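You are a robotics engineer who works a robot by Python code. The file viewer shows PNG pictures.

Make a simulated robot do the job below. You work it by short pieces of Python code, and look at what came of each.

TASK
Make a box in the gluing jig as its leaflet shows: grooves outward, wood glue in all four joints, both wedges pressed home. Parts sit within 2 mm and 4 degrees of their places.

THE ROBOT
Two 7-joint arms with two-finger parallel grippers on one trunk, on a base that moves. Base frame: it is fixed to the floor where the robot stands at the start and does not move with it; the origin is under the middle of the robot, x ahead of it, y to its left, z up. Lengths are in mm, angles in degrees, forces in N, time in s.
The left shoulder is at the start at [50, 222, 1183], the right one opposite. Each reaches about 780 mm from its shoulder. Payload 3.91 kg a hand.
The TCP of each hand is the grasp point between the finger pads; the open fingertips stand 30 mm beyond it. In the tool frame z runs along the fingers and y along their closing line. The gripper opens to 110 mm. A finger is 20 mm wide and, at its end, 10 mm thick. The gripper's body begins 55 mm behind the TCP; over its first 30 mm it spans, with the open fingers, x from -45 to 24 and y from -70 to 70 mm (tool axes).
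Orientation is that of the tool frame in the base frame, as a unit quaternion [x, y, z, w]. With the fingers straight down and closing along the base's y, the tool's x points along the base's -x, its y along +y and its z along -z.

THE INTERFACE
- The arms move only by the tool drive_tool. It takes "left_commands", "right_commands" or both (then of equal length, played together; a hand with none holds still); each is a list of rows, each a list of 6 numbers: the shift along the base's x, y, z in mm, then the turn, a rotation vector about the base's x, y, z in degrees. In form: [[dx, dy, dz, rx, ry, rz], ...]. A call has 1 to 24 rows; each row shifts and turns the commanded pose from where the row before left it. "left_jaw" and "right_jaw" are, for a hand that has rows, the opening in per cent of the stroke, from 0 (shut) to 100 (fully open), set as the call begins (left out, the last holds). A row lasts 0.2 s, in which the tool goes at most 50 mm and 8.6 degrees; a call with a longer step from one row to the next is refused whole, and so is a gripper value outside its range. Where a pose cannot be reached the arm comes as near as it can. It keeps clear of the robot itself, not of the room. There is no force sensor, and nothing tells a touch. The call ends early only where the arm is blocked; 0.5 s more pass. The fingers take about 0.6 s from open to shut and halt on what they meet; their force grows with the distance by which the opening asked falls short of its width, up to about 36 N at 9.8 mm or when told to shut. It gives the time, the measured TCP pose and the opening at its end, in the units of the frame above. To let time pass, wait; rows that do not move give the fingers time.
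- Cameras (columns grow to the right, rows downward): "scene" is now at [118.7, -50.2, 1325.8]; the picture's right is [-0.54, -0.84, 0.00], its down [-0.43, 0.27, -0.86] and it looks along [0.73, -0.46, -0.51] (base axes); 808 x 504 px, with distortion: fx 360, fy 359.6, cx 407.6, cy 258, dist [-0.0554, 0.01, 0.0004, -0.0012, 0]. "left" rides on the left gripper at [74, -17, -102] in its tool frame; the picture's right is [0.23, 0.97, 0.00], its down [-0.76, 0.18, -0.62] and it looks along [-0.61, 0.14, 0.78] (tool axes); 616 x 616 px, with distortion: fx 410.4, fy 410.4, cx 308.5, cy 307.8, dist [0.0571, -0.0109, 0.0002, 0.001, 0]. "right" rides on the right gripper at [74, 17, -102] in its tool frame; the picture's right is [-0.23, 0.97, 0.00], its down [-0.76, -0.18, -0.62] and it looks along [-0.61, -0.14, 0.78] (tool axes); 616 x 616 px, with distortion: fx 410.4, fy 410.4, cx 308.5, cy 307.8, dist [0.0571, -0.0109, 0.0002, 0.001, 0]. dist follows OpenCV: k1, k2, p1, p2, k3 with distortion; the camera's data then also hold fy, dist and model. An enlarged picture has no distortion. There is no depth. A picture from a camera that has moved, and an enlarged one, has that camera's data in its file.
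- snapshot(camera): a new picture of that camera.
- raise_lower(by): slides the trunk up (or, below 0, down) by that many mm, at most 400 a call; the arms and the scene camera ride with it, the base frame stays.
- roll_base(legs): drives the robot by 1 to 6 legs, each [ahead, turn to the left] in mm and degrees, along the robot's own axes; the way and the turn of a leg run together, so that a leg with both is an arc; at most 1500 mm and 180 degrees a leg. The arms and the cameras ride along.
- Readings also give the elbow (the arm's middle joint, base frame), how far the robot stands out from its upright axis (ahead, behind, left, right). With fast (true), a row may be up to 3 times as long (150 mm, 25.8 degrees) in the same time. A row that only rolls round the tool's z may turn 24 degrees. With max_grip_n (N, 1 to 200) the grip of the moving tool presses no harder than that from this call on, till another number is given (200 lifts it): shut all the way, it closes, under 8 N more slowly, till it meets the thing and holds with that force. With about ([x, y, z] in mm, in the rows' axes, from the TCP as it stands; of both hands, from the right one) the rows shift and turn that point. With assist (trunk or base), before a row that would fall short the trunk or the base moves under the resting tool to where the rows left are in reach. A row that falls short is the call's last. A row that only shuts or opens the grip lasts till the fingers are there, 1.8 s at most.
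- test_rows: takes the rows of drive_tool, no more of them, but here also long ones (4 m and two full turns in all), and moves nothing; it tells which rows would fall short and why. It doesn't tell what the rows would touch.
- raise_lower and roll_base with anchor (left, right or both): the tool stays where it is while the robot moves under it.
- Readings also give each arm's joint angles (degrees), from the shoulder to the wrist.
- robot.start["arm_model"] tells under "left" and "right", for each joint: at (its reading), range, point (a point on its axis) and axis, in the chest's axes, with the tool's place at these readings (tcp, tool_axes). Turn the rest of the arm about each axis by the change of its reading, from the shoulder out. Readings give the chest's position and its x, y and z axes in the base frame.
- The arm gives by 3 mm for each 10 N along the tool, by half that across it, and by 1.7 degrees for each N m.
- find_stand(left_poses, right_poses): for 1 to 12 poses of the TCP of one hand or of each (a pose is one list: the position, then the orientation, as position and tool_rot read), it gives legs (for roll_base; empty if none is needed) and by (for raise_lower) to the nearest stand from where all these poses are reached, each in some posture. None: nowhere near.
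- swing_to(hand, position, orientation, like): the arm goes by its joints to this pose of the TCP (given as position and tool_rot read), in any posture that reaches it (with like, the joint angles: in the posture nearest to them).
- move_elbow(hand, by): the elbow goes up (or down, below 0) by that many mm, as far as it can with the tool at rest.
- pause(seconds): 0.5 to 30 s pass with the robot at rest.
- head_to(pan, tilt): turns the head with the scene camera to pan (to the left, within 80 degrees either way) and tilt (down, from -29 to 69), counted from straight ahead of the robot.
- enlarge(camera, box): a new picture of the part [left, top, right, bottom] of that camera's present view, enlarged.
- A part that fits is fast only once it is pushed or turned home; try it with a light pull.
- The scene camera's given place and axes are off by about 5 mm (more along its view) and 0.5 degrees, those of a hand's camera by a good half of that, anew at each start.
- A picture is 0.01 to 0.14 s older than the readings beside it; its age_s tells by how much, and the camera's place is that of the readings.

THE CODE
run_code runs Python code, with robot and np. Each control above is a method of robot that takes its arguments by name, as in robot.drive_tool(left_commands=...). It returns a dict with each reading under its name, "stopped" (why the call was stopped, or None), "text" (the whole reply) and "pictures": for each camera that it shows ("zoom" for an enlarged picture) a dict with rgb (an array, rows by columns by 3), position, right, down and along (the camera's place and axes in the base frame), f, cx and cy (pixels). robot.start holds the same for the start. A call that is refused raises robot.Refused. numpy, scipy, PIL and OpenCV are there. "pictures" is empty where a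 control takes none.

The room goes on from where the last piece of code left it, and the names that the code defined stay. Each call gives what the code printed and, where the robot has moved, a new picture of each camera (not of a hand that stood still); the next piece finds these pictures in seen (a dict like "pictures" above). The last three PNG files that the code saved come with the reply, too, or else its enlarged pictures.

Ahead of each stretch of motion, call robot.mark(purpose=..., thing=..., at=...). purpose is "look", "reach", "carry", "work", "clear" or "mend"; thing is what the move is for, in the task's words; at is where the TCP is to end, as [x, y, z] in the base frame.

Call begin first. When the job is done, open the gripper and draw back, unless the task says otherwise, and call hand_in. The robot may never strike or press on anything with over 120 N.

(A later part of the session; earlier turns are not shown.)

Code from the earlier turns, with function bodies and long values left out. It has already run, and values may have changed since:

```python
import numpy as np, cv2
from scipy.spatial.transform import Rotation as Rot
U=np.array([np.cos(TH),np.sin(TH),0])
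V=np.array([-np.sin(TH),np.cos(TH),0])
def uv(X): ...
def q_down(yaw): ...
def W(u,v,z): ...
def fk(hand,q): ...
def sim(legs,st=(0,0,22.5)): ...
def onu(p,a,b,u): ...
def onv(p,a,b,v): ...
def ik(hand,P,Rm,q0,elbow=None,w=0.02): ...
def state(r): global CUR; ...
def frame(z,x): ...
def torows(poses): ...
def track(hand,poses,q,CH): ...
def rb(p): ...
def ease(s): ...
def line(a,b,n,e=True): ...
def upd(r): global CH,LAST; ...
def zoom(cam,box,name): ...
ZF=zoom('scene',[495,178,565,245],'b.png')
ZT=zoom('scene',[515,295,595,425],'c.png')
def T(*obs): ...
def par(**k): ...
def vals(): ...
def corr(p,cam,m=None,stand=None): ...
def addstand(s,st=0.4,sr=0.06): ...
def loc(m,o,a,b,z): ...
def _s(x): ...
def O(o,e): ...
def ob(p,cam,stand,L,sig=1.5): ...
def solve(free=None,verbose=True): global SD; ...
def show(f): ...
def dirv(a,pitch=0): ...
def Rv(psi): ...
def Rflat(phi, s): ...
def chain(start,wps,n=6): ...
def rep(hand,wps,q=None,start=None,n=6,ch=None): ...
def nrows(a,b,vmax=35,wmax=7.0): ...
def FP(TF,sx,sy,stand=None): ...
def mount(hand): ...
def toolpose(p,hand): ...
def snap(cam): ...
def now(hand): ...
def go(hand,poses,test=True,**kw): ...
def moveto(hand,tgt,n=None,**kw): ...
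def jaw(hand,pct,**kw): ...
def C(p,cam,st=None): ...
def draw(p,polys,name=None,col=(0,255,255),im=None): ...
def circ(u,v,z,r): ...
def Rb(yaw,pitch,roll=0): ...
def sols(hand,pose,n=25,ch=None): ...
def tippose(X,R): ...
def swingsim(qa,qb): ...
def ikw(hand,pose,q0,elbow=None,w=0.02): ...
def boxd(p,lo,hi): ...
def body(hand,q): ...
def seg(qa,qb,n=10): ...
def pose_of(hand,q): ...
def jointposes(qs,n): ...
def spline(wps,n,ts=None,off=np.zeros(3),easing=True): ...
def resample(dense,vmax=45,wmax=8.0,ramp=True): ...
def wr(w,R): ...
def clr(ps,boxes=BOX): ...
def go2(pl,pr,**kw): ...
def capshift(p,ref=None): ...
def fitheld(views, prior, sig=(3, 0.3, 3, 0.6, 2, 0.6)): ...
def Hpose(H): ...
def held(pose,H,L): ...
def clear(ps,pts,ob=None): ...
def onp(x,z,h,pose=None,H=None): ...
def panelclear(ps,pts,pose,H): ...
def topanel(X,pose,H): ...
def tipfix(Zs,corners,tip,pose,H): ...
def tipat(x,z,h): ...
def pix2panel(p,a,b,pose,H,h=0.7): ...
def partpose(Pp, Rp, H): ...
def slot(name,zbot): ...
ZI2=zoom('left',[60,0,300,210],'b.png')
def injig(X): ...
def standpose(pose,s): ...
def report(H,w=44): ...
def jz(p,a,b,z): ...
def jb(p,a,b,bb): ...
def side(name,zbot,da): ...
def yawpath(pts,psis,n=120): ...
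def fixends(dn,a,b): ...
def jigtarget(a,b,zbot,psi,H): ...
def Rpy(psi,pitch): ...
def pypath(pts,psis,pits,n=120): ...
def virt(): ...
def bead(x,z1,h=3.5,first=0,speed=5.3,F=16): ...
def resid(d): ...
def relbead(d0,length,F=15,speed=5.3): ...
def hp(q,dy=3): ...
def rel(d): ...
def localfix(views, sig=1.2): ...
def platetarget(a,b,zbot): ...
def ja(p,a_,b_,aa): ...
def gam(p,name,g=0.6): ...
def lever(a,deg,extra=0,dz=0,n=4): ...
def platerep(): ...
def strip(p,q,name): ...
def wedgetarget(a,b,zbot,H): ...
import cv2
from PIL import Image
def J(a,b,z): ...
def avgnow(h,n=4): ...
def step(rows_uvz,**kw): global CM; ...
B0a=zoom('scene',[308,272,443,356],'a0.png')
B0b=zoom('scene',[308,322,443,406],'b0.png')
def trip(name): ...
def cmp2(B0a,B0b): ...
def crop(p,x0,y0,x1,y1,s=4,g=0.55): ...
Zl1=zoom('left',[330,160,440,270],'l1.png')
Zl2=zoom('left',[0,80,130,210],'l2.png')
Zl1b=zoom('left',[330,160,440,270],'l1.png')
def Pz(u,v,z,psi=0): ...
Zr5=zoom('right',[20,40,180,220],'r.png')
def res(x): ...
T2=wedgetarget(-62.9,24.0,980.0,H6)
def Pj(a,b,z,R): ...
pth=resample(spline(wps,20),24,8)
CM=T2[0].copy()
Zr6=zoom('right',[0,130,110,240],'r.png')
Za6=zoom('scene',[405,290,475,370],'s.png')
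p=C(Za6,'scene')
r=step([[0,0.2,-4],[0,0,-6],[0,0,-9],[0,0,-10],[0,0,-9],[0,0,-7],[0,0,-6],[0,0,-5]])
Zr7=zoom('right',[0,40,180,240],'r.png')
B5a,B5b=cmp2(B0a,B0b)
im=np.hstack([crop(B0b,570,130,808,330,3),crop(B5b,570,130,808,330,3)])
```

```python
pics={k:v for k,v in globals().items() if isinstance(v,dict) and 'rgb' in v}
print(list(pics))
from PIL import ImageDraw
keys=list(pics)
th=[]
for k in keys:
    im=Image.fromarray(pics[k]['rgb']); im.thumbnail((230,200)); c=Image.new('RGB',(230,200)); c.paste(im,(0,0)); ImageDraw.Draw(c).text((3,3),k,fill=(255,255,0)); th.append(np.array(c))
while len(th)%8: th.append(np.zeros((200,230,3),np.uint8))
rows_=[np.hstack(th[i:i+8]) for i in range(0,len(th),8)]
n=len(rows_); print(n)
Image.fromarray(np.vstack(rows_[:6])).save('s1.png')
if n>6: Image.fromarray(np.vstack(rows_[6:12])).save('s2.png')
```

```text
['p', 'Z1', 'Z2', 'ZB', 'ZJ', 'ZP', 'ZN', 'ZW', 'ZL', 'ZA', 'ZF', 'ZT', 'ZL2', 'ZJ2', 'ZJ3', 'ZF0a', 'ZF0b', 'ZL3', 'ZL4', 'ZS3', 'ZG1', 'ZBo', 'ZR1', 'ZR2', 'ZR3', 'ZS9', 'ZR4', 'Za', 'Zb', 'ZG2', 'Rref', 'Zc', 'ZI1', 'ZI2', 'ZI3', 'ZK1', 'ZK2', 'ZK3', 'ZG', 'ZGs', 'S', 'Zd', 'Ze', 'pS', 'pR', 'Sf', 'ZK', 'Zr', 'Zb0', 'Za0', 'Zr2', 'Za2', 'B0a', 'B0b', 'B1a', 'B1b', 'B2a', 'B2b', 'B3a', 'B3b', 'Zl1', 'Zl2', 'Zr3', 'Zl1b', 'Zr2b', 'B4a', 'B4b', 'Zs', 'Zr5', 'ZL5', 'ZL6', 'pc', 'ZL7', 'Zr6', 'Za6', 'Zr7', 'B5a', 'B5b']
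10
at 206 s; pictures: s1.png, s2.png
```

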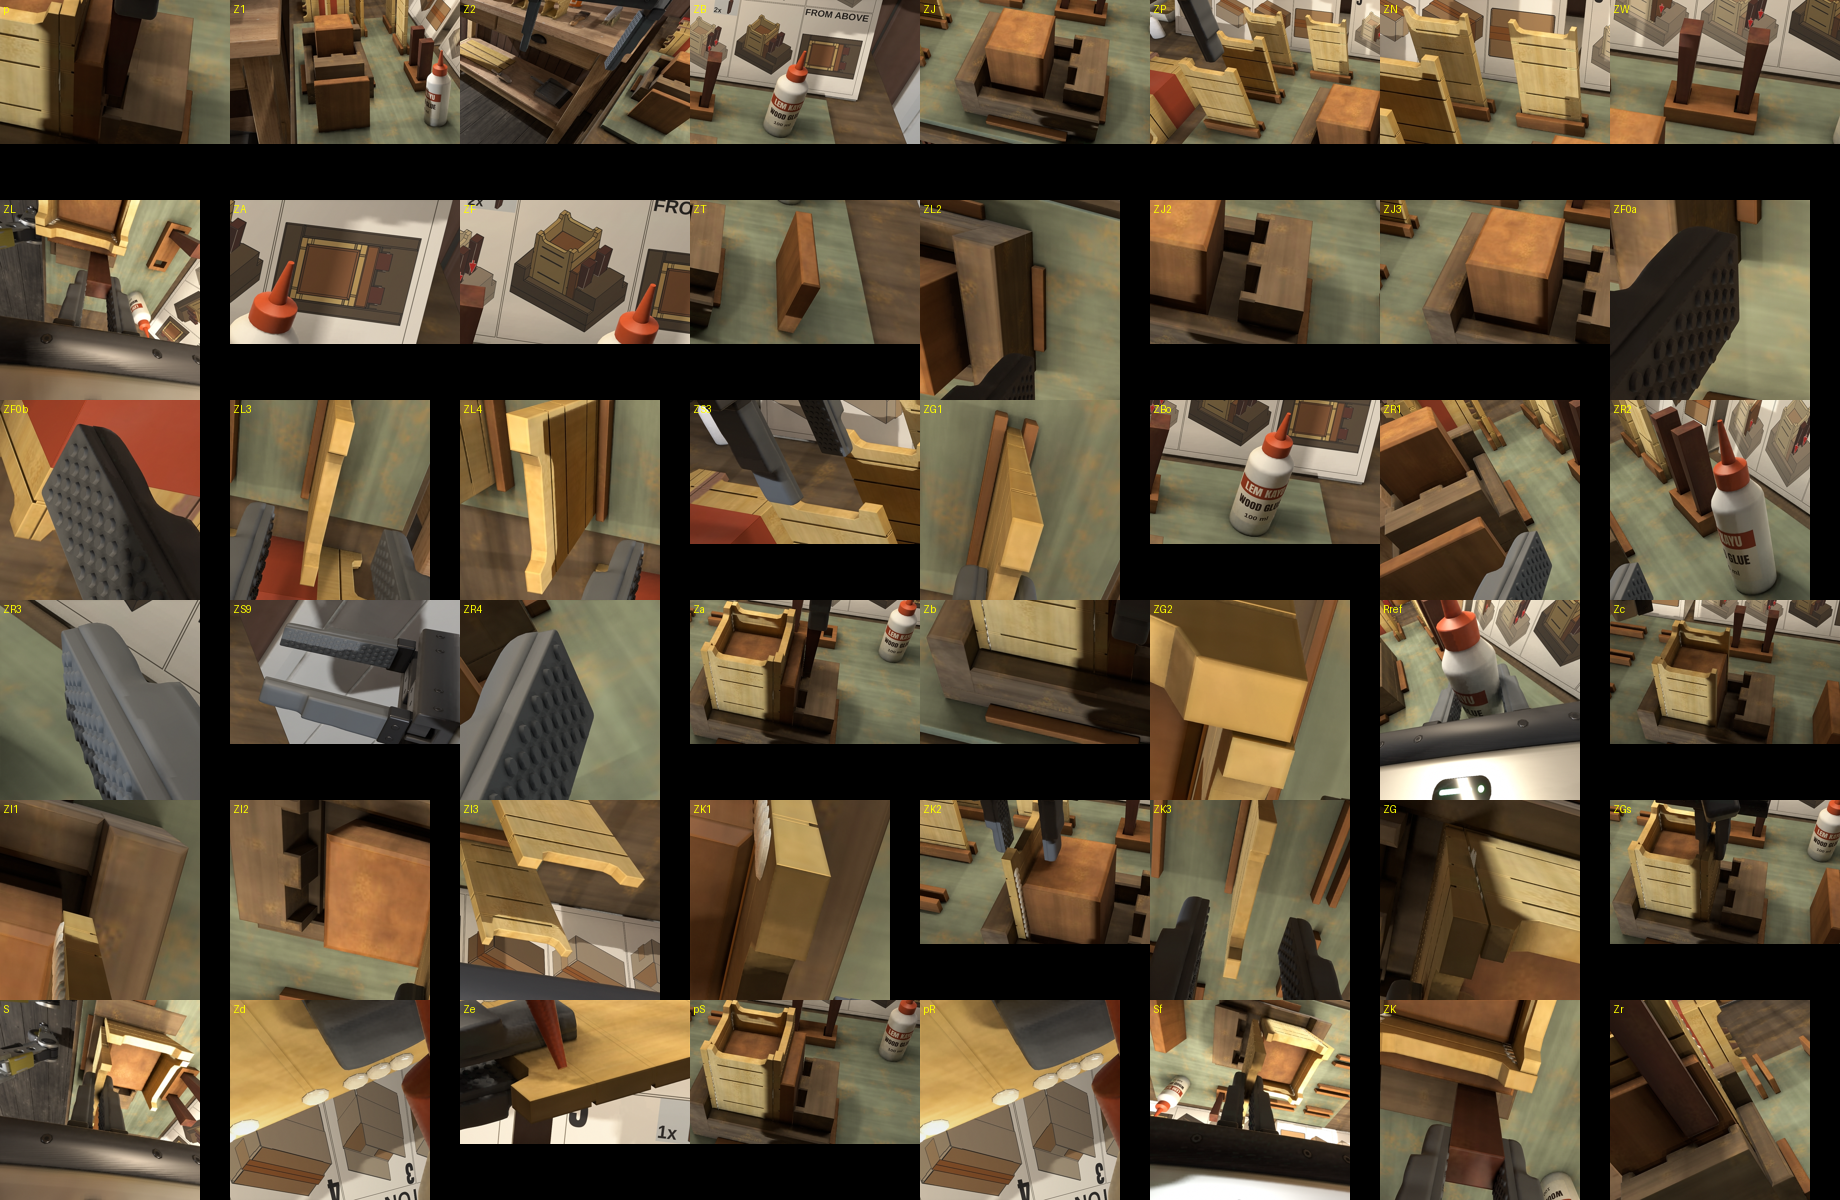

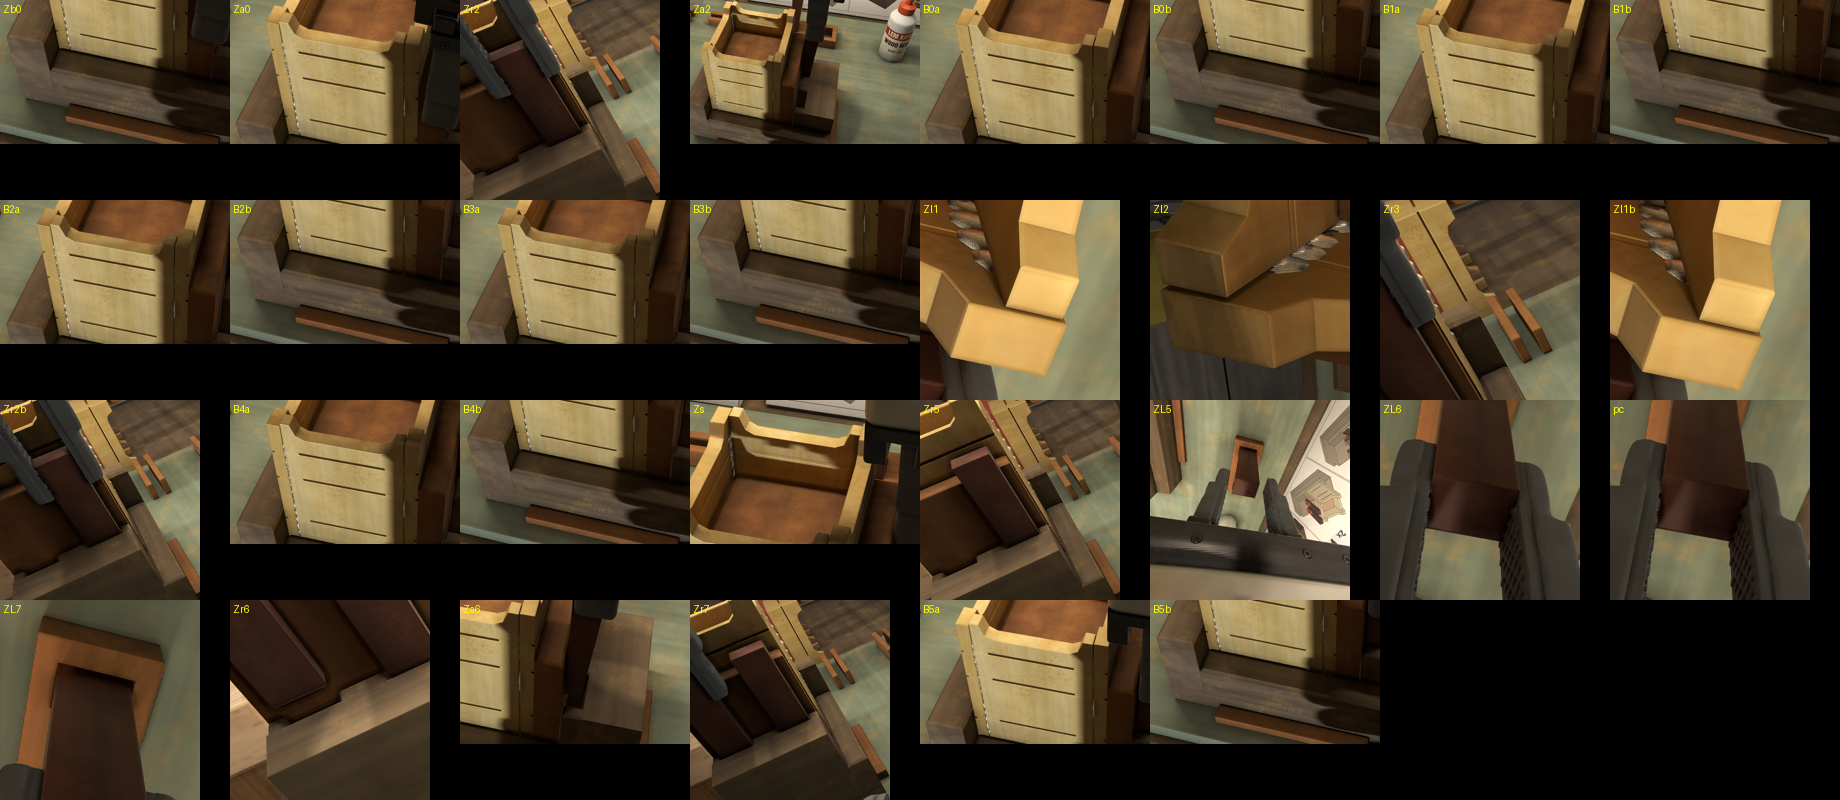

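```python
gam(ZI2,'a.png',0.4); gam(ZT,'b.png',0.55); gam(ZF,'c.png',0.6)
```

```text
at 206 s; pictures: a.png, b.png, c.png
```

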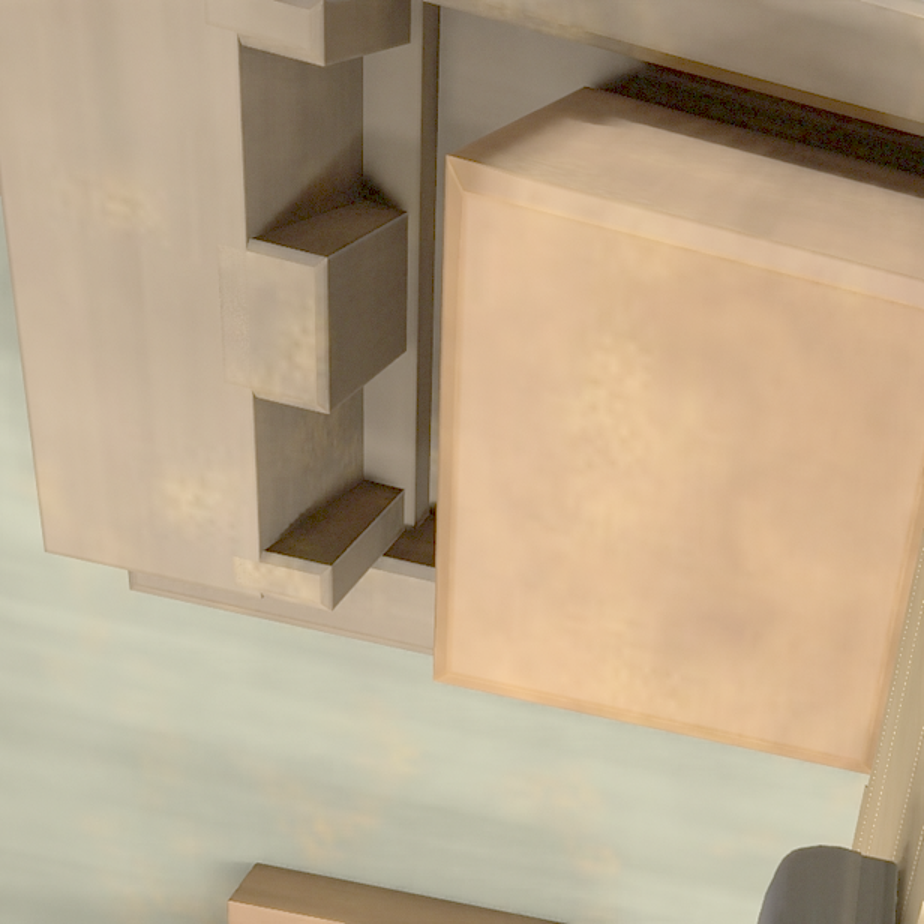

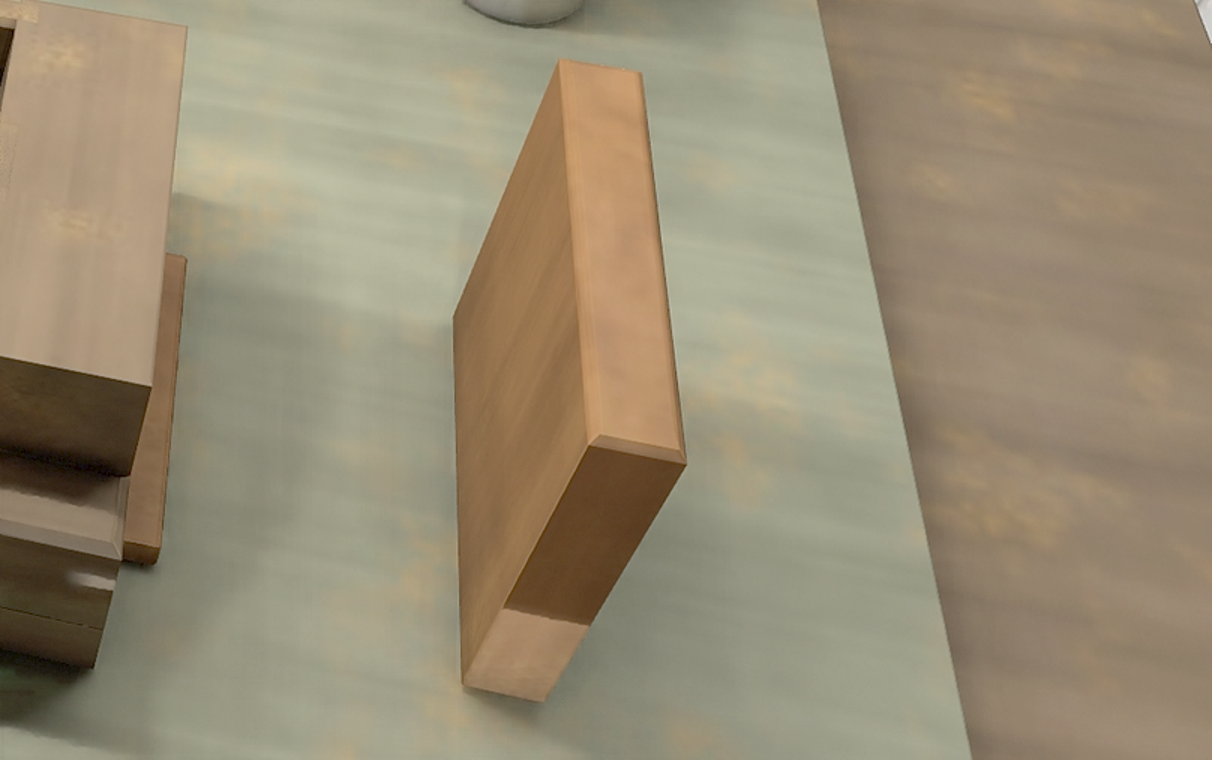

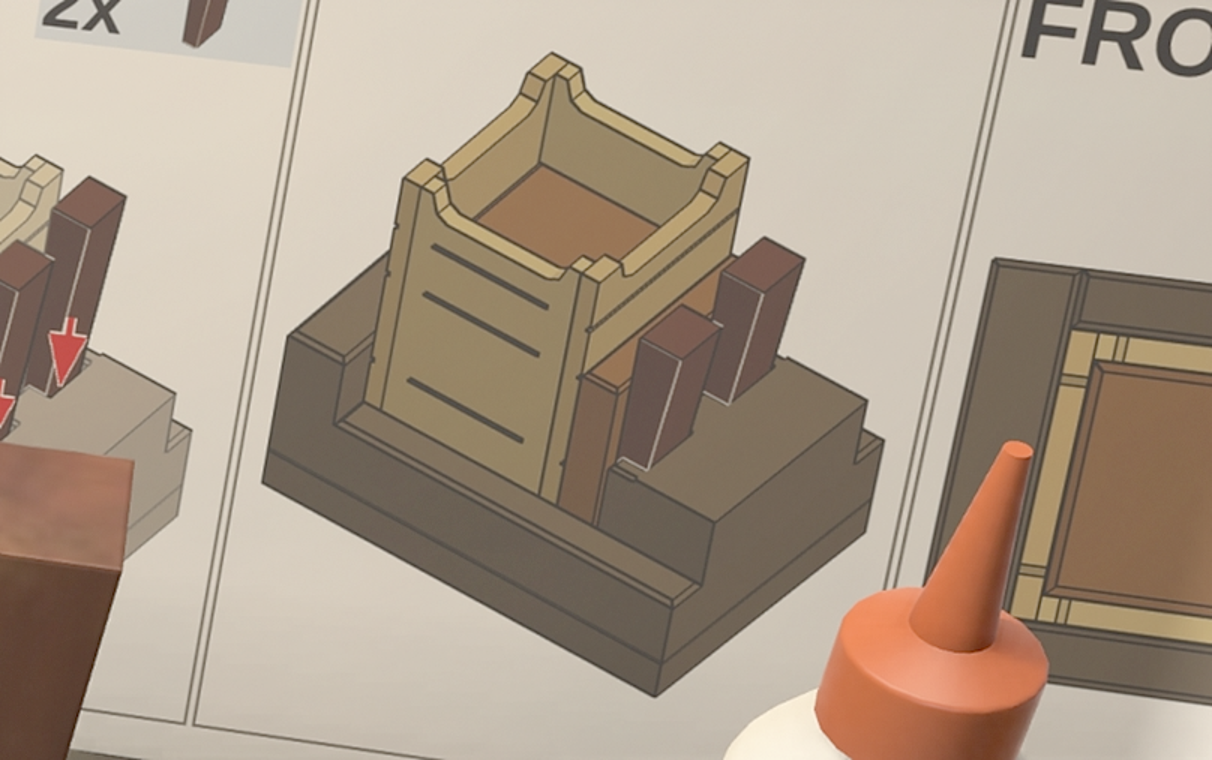

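```python
Zr8=robot.enlarge(camera='right',box=[20,40,180,220])['pictures']['zoom']
im=np.hstack([crop(Zr5,60,100,460,500,2,0.5),crop(Zr8,60,100,460,500,2,0.5)]); Image.fromarray(im).save('c1.png')
# sub-pixel shifts of patches
def shift(A,B,x0,y0,x1,y1,s=12):
    a=cv2.cvtColor(A['rgb'],cv2.COLOR_RGB2GRAY).astype(np.float32); b=cv2.cvtColor(B['rgb'],cv2.COLOR_RGB2GRAY).astype(np.float32)
    a=cv2.GaussianBlur(np.log(a+5),(0,0),1.0); b=cv2.GaussianBlur(np.log(b+5),(0,0),1.0)
    ga=np.hypot(cv2.Sobel(a,-1,1,0),cv2.Sobel(a,-1,0,1)); gb=np.hypot(cv2.Sobel(b,-1,1,0),cv2.Sobel(b,-1,0,1))
    res=cv2.matchTemplate(gb[y0-s:y1+s,x0-s:x1+s],ga[y0:y1,x0:x1],cv2.TM_CCOEFF_NORMED)
    j,i=np.unravel_index(res.argmax(),res.shape)
    def sp(l,c,r): return 0.5*(l-r)/(l-2*c+r)
    dx=i-s+(sp(res[j,i-1],res[j,i],res[j,i+1]) if 0<i<2*s else 0); dy=j-s+(sp(res[j-1,i],res[j,i],res[j+1,i]) if 0<j<2*s else 0)
    return np.round([dx,dy,res.max()],2)
for nm,bx in dict(wedge=(185,130,230,180),plate=(235,160,285,215),groove=(200,85,245,125),tooth=(355,370,410,425),fence=(330,180,400,240)).items():
    print(nm,shift(Zr5,Zr8,*bx))
```

```text
wedge [ 1.3  -5.24  0.98]
plate [ 2.06 -4.19  0.98]
groove [ 2.07 -4.32  0.97]
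tooth [ 2.13 -3.66  0.97]
fence [ 1.27 -3.36  0.93]
at 206 s; pictures: c1.png
```

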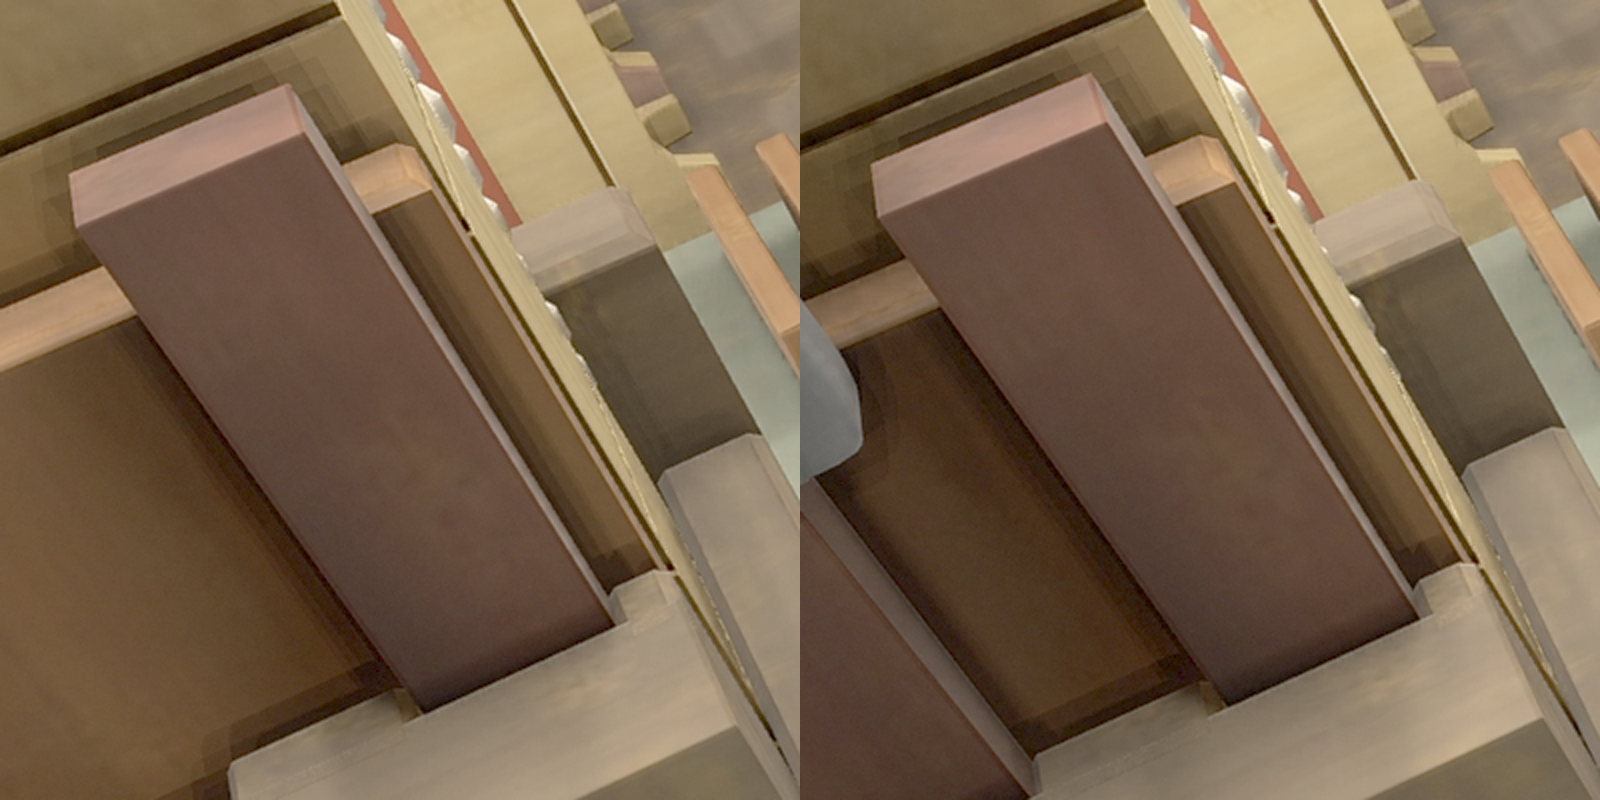

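```python
robot.mark(purpose='work',thing='second wedge',at=list(map(float,CM+np.array([0,0,-3]))))
r=step([[0,0,-3],[0,0,0],[0,0,0],[0,0,0],[0,0,4],[0,0,4]])
print(r['left_position'])
P,R=now('left')
Pa=injig(P); print(Pa)
```

```text
stopped None t 207.8 tcp jig [ -73.32   22.67 1041.18] defl uvz [-0.5 -1.9 -0.7] width 22.7
[715.2, -326.8, 1040.7]
[ -73.32   22.67 1041.18]
at 208 s; pictures: scene
```

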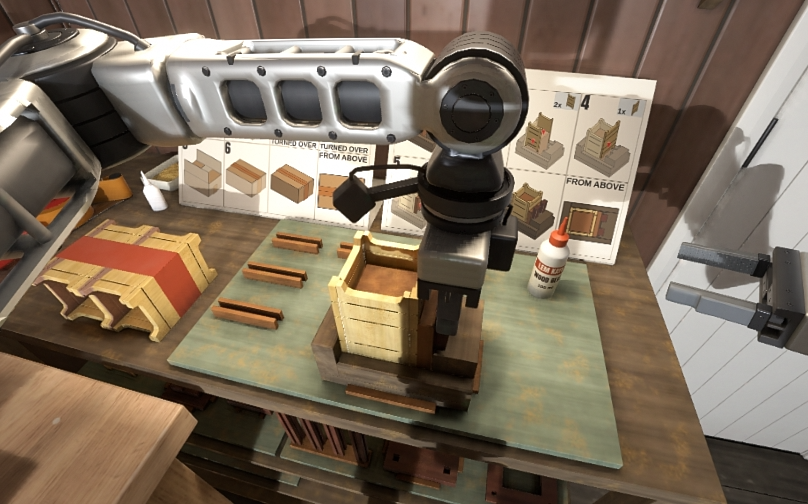

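```python
R0_=T2[1]
s=(CM.copy(),R0_)
Rp=Rot.from_rotvec(np.radians(1.0)*U)*Rv(0.2)
e=(CM+13.5*U-47.7*V+np.array([0,0,1050.5-CM[2]]),Rp)
def off(du,dv,z,R): return (CM+du*U+dv*V+np.array([0,0,z-CM[2]]),R)
wps=[s,off(0,0,1060,R0_),off(3,-9,1073,R0_),off(10,-38,1073,Rp),off(13.5,-47.7,1062,Rp),e]
pth=resample(spline(wps,20),12,8)
pth=[pth[0]]+pth
for p in pth: print(np.round(injig(p[0]),1))
```

```text
[ -72.8   24.6 1041.9]
[ -72.8   24.6 1041.9]
[ -72.8   24.6 1047.6]
[ -72.8   24.6 1059.2]
[ -71.4   20.4 1069.6]
[ -68.5   10.4 1073. ]
[ -66.1   -0.9 1073. ]
[ -63.4  -12.1 1073. ]
[ -60.3  -21.  1067.3]
[ -59.5  -23.2 1056.3]
[ -59.5  -23.2 1050.5]
at 208 s; pictures: none, as the robot has not moved
```

```python
robot.mark(purpose='reach',thing='pressure plate',at=list(map(float,e[0])))
r=go('left',pth,left_jaw=28)
CM=e[0].copy()
Zr9=zoom('right',[0,40,150,190],'r.png'); gam(Zr9,'r.png',0.5)
Za9=zoom('scene',[405,250,485,340],'s.png'); gam(Za9,'s.png',0.5)
ZL9=zoom('left',[190,160,430,400],'l.png'); gam(ZL9,'l.png',0.6)
```

```text
left at [ 799.85  -75.41 1049.67] err [-0.33 -1.56 -0.83] roterr [0.04 0.05 0.04] w 30.7 q [ 98.  24. -88. 101.  99. -94. -12.] t 210.4
at 210 s; pictures: scene, left, r.png, s.png, l.png
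```

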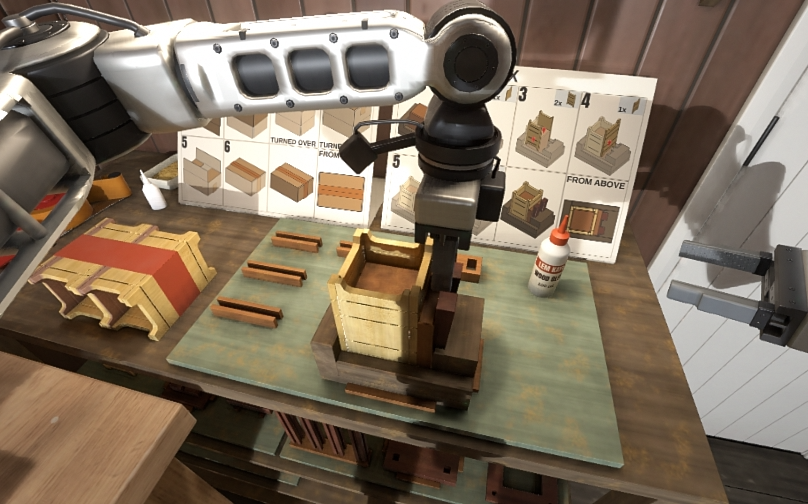

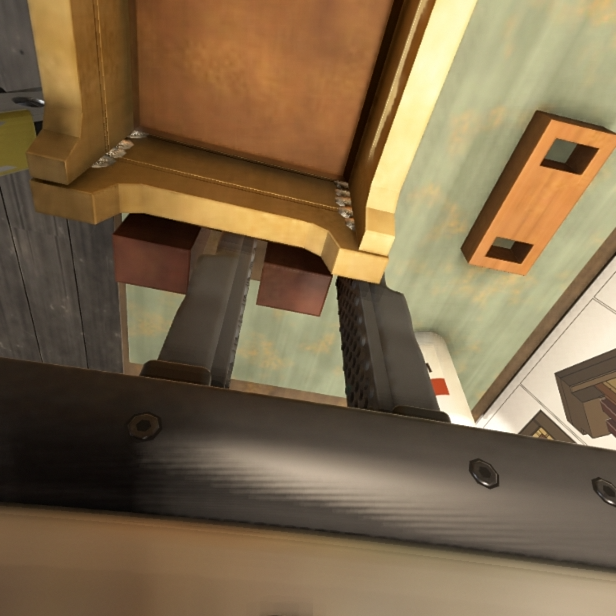

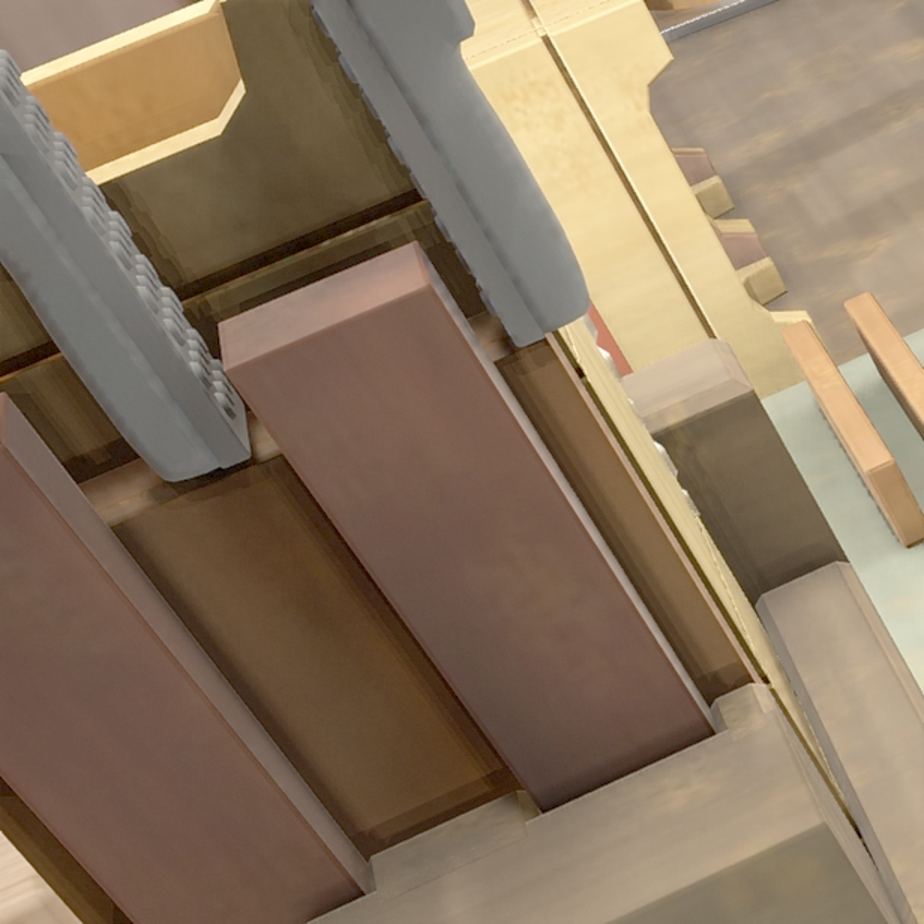

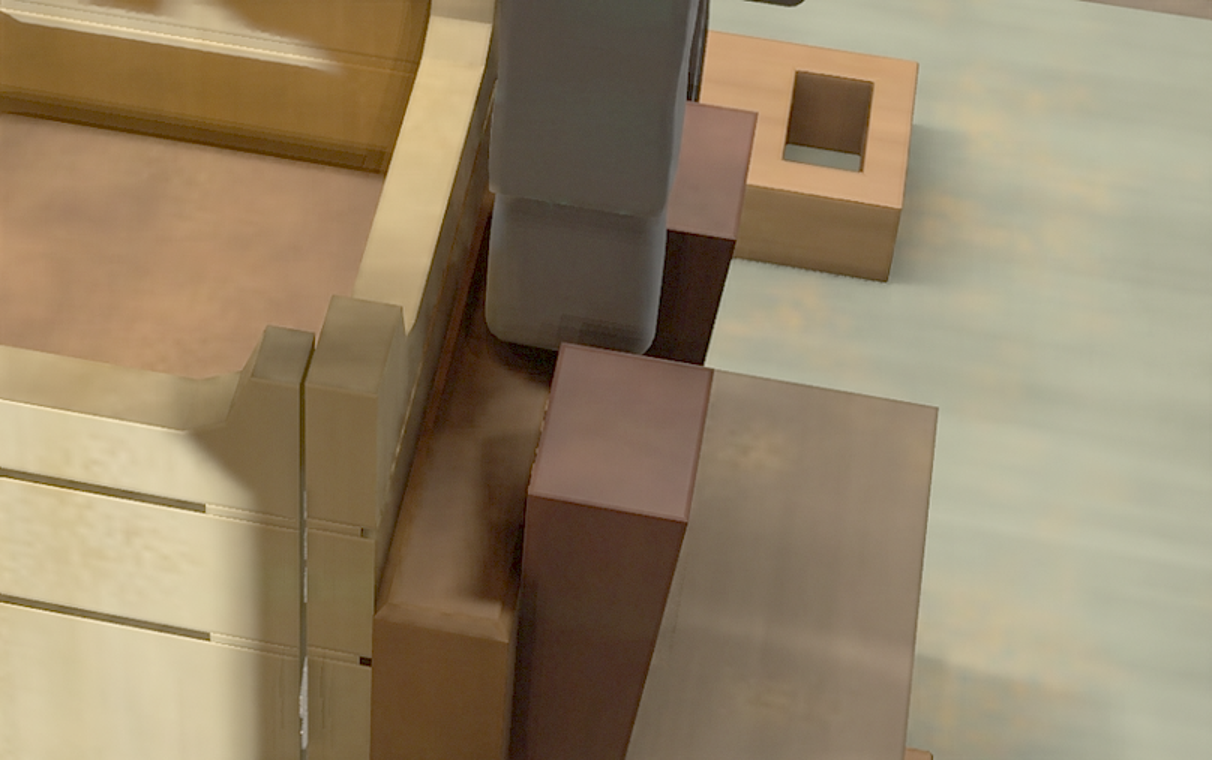

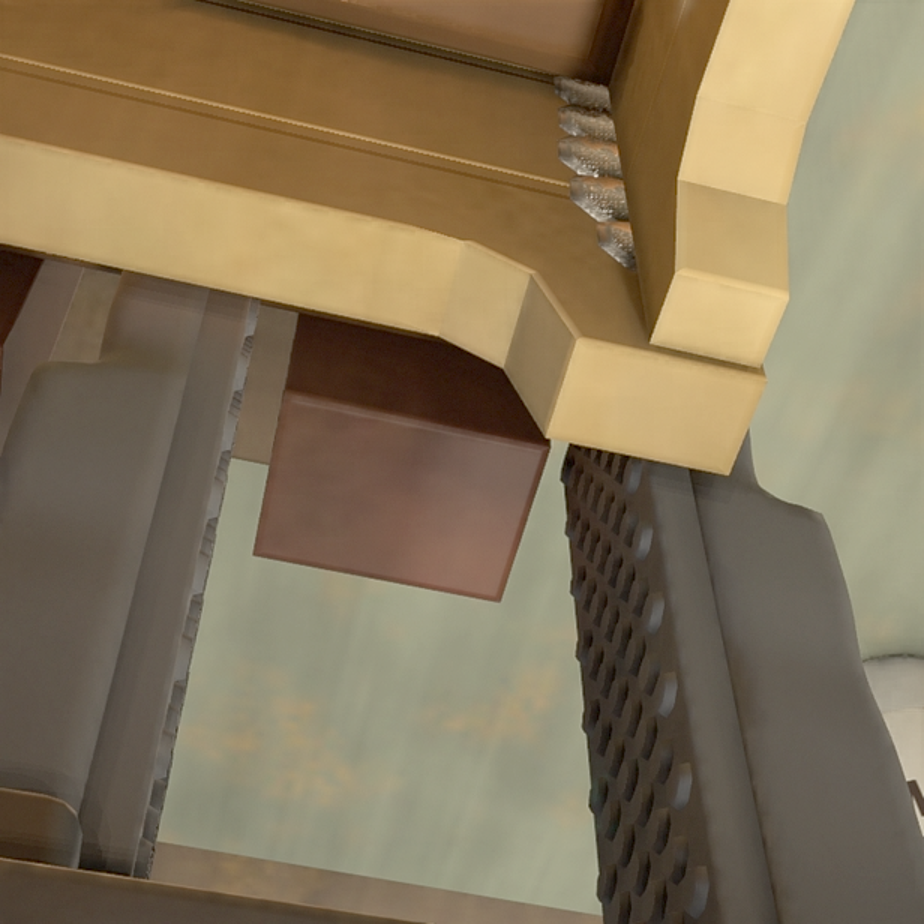

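```python
Zl1c=zoom('left',[310,190,420,300],'l1.png'); gam(Zl1c,'l1.png',0.7)
Zl2c=zoom('left',[15,110,145,240],'l2.png'); gam(Zl2c,'l2.png',0.7)
def gapat(Z,p1,p2,z=1052.3):
    p=C(Z,'left'); return jz(p,p1[0]/1.5,p1[1]/1.5,z),jz(p,p2[0]/1.5,p2[1]/1.5,z)
print(gapat(Zl1,(662,551),(678,582)))
print(gapat(Zl1b,(684,612),(701,642)))
print(gapat(Zl2,(58,385),(50,415)))
```

```text
(array([ -37.53,  -44.46, 1052.3 ]), array([ -38.35,  -45.29, 1052.3 ]))
(array([ -36.91,  -43.9 , 1052.3 ]), array([ -37.68,  -44.72, 1052.3 ]))
(array([ -37.39,   44.59, 1052.3 ]), array([ -38.36,   44.98, 1052.3 ]))
at 210 s; pictures: l1.png, l2.png
```

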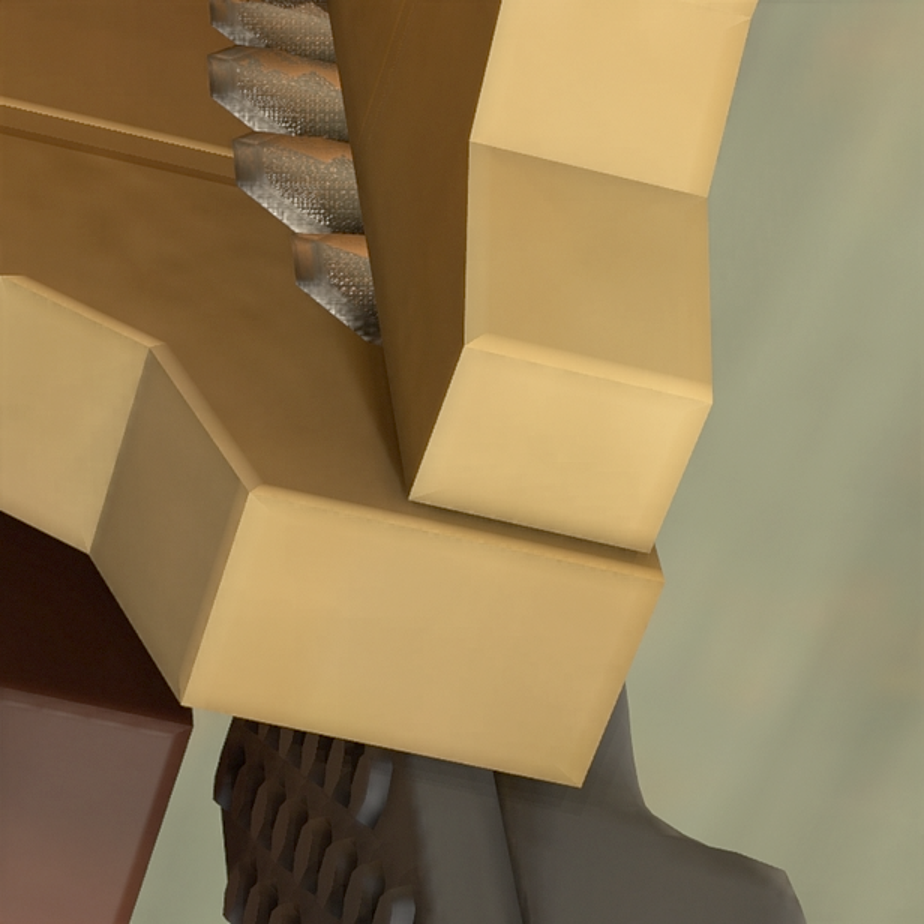

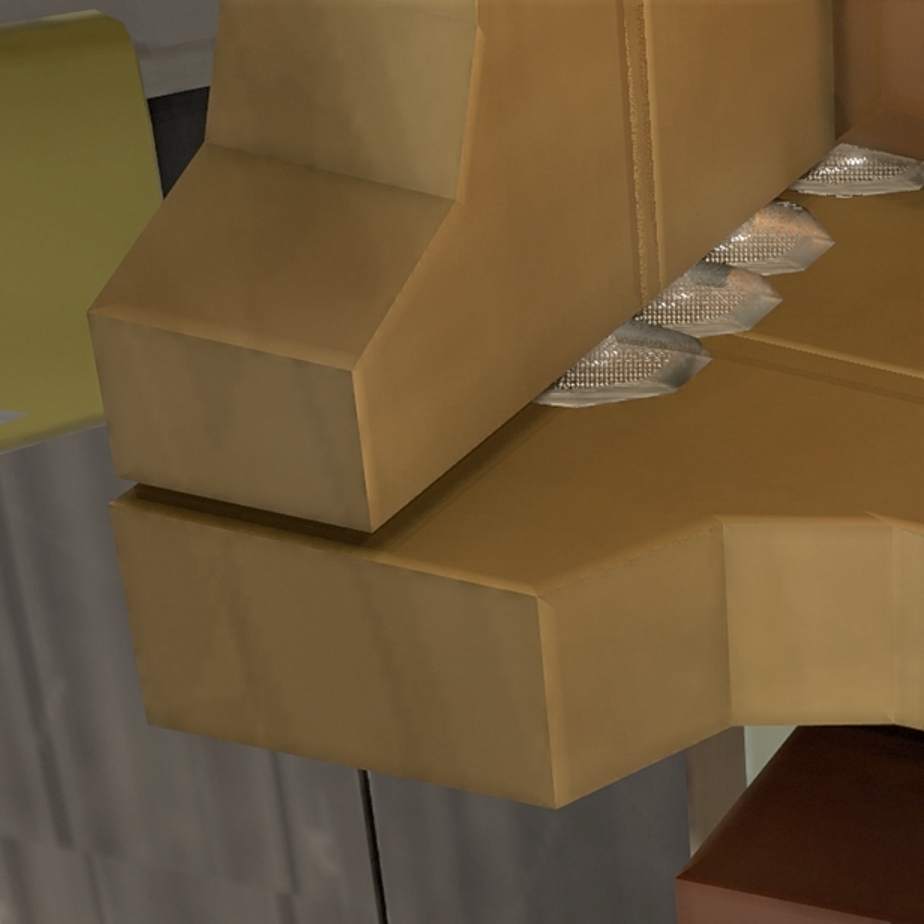

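```python
Zr10=robot.enlarge(camera='right',box=[0,40,150,190])['pictures']['zoom']
robot.mark(purpose='work',thing='pressure plate',at=list(map(float,CM+np.array([0,0,-14]))))
r=step([[1.0,0.6,-1],[0,0,-2],[0,0,-3],[0,0,-4],[0,0,-4],[0,0,-4],[0,0,0]],left_jaw=23)
print(r['left_position'], np.degrees((now('left')[1]*Rp.inv()).as_rotvec()))
Zr11=zoom('right',[0,40,150,190],'r.png'); gam(Zr11,'r.png',0.5)
B6a,B6b=cmp2(B5a,B5b)
```

```text
stopped None t 211.9 tcp jig [ -59.27  -24.44 1049.54] defl uvz [-0.8 -1.9 17. ] width 25.7
[709.9, -376.7, 1048.3] [-0.75  0.38  0.12]
at 212 s; pictures: scene, left, r.png, cmp.png
```

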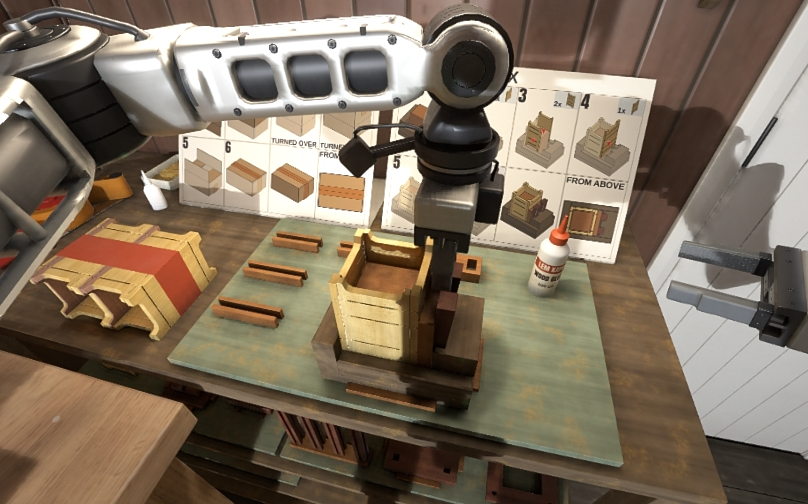

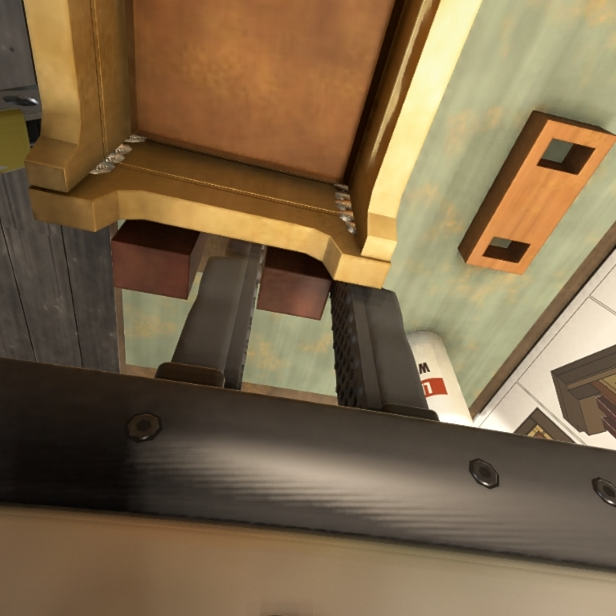

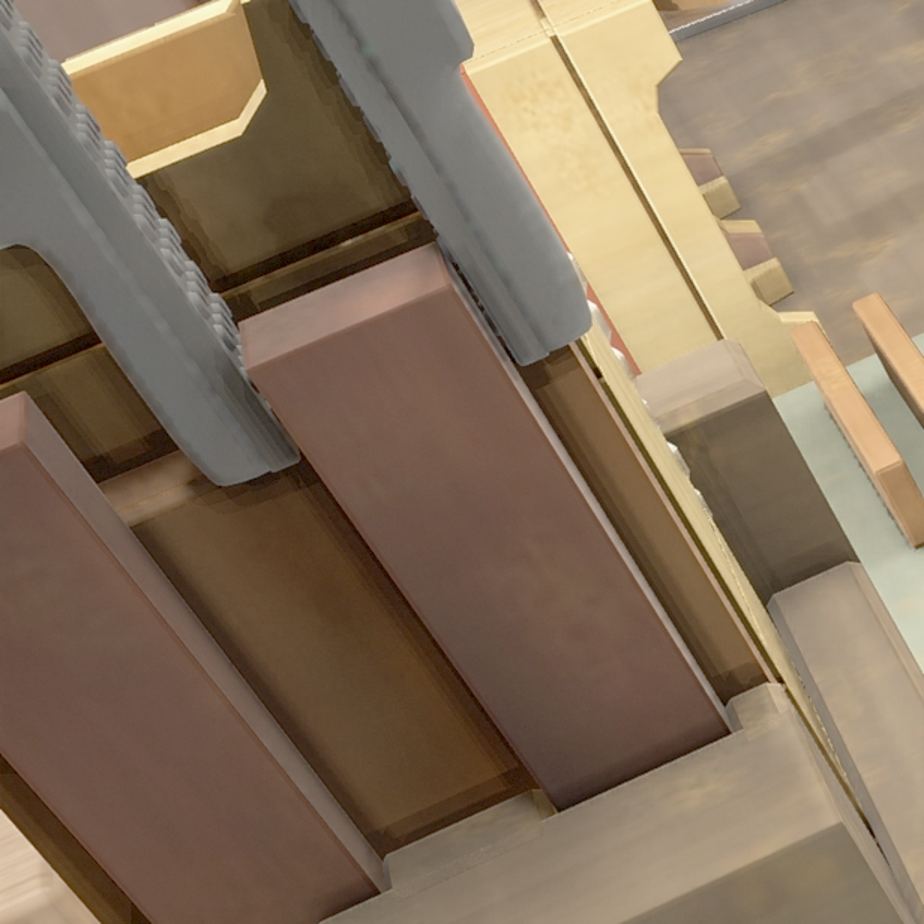

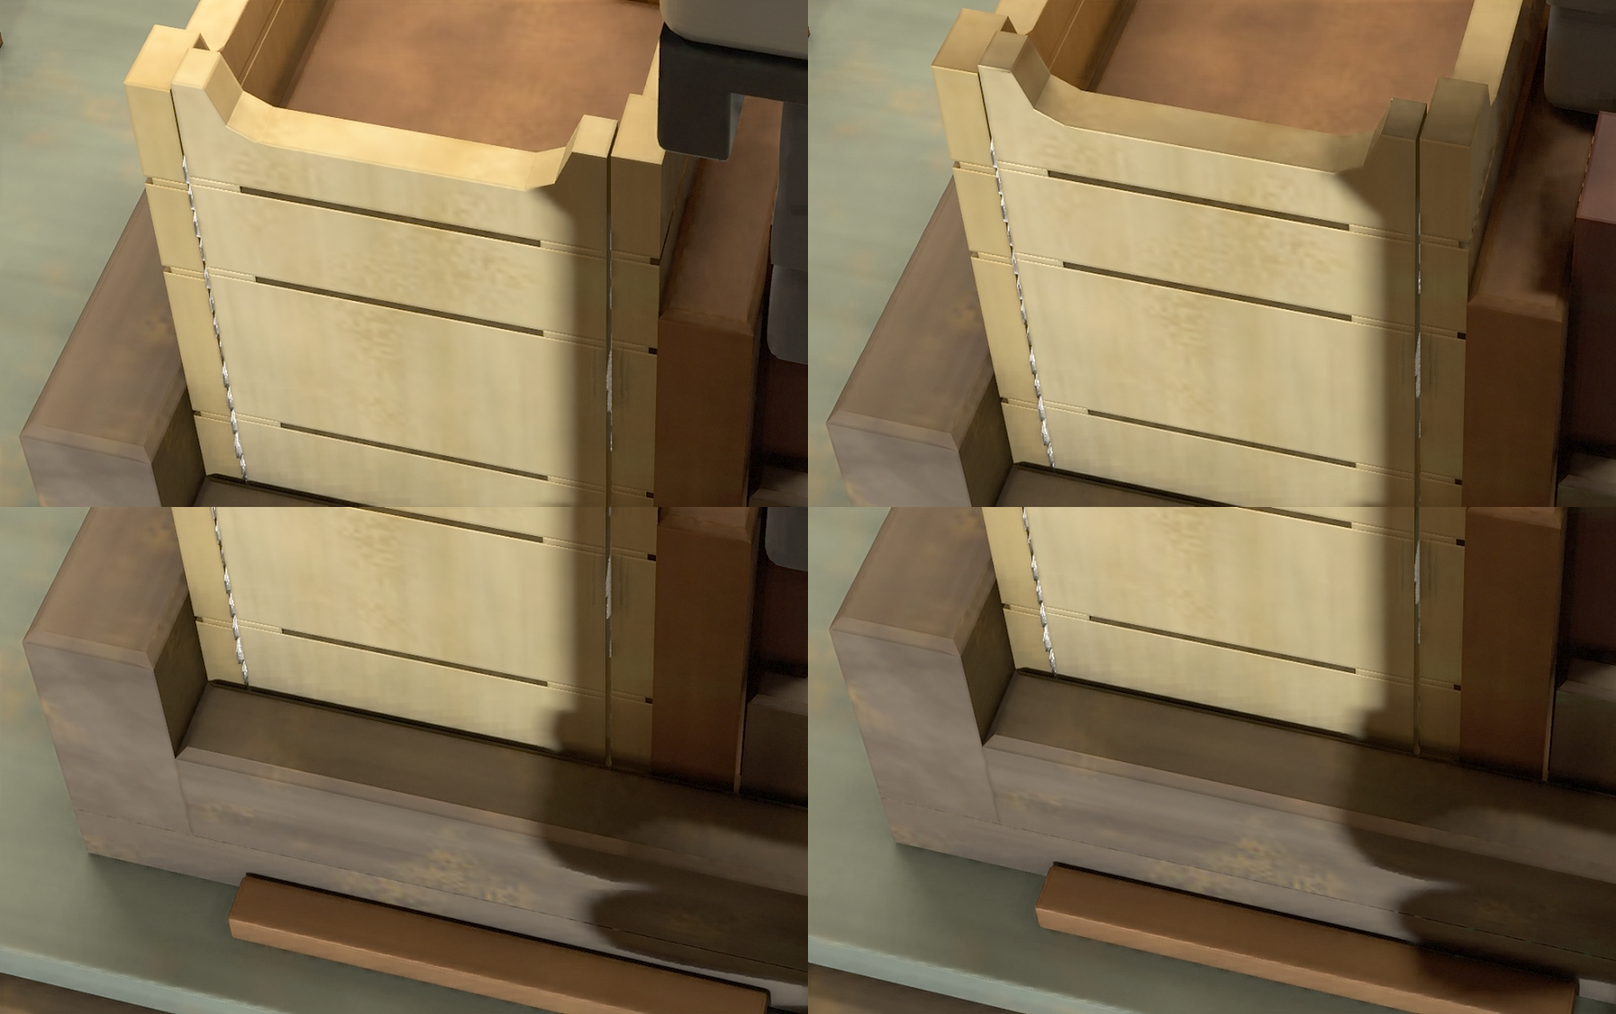

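```python
robot.mark(purpose='work',thing='pressure plate',at=list(map(float,now('left')[0]+np.array([0,0,-11]))))
r=step([[0,0,-3],[0,0,-3],[0,0,-3],[0,0,0],[0,0,0],[0,0,0],[0,0,0],[0,0,0]])
print(r['left_position'], np.degrees((now('left')[1]*Rp.inv()).as_rotvec()))
Zr12=zoom('right',[0,40,150,190],'r.png'); gam(Zr12,'r.png',0.5)
B7a,B7b=cmp2(B6a,B6b)
```

```text
stopped None t 213.6 tcp jig [ -59.33  -24.37 1049.37] defl uvz [-0.8 -1.8 25.9] width 25.7
[709.8, -376.7, 1048.2] [-0.81  0.34  0.12]
at 214 s; pictures: scene, r.png, cmp.png
```

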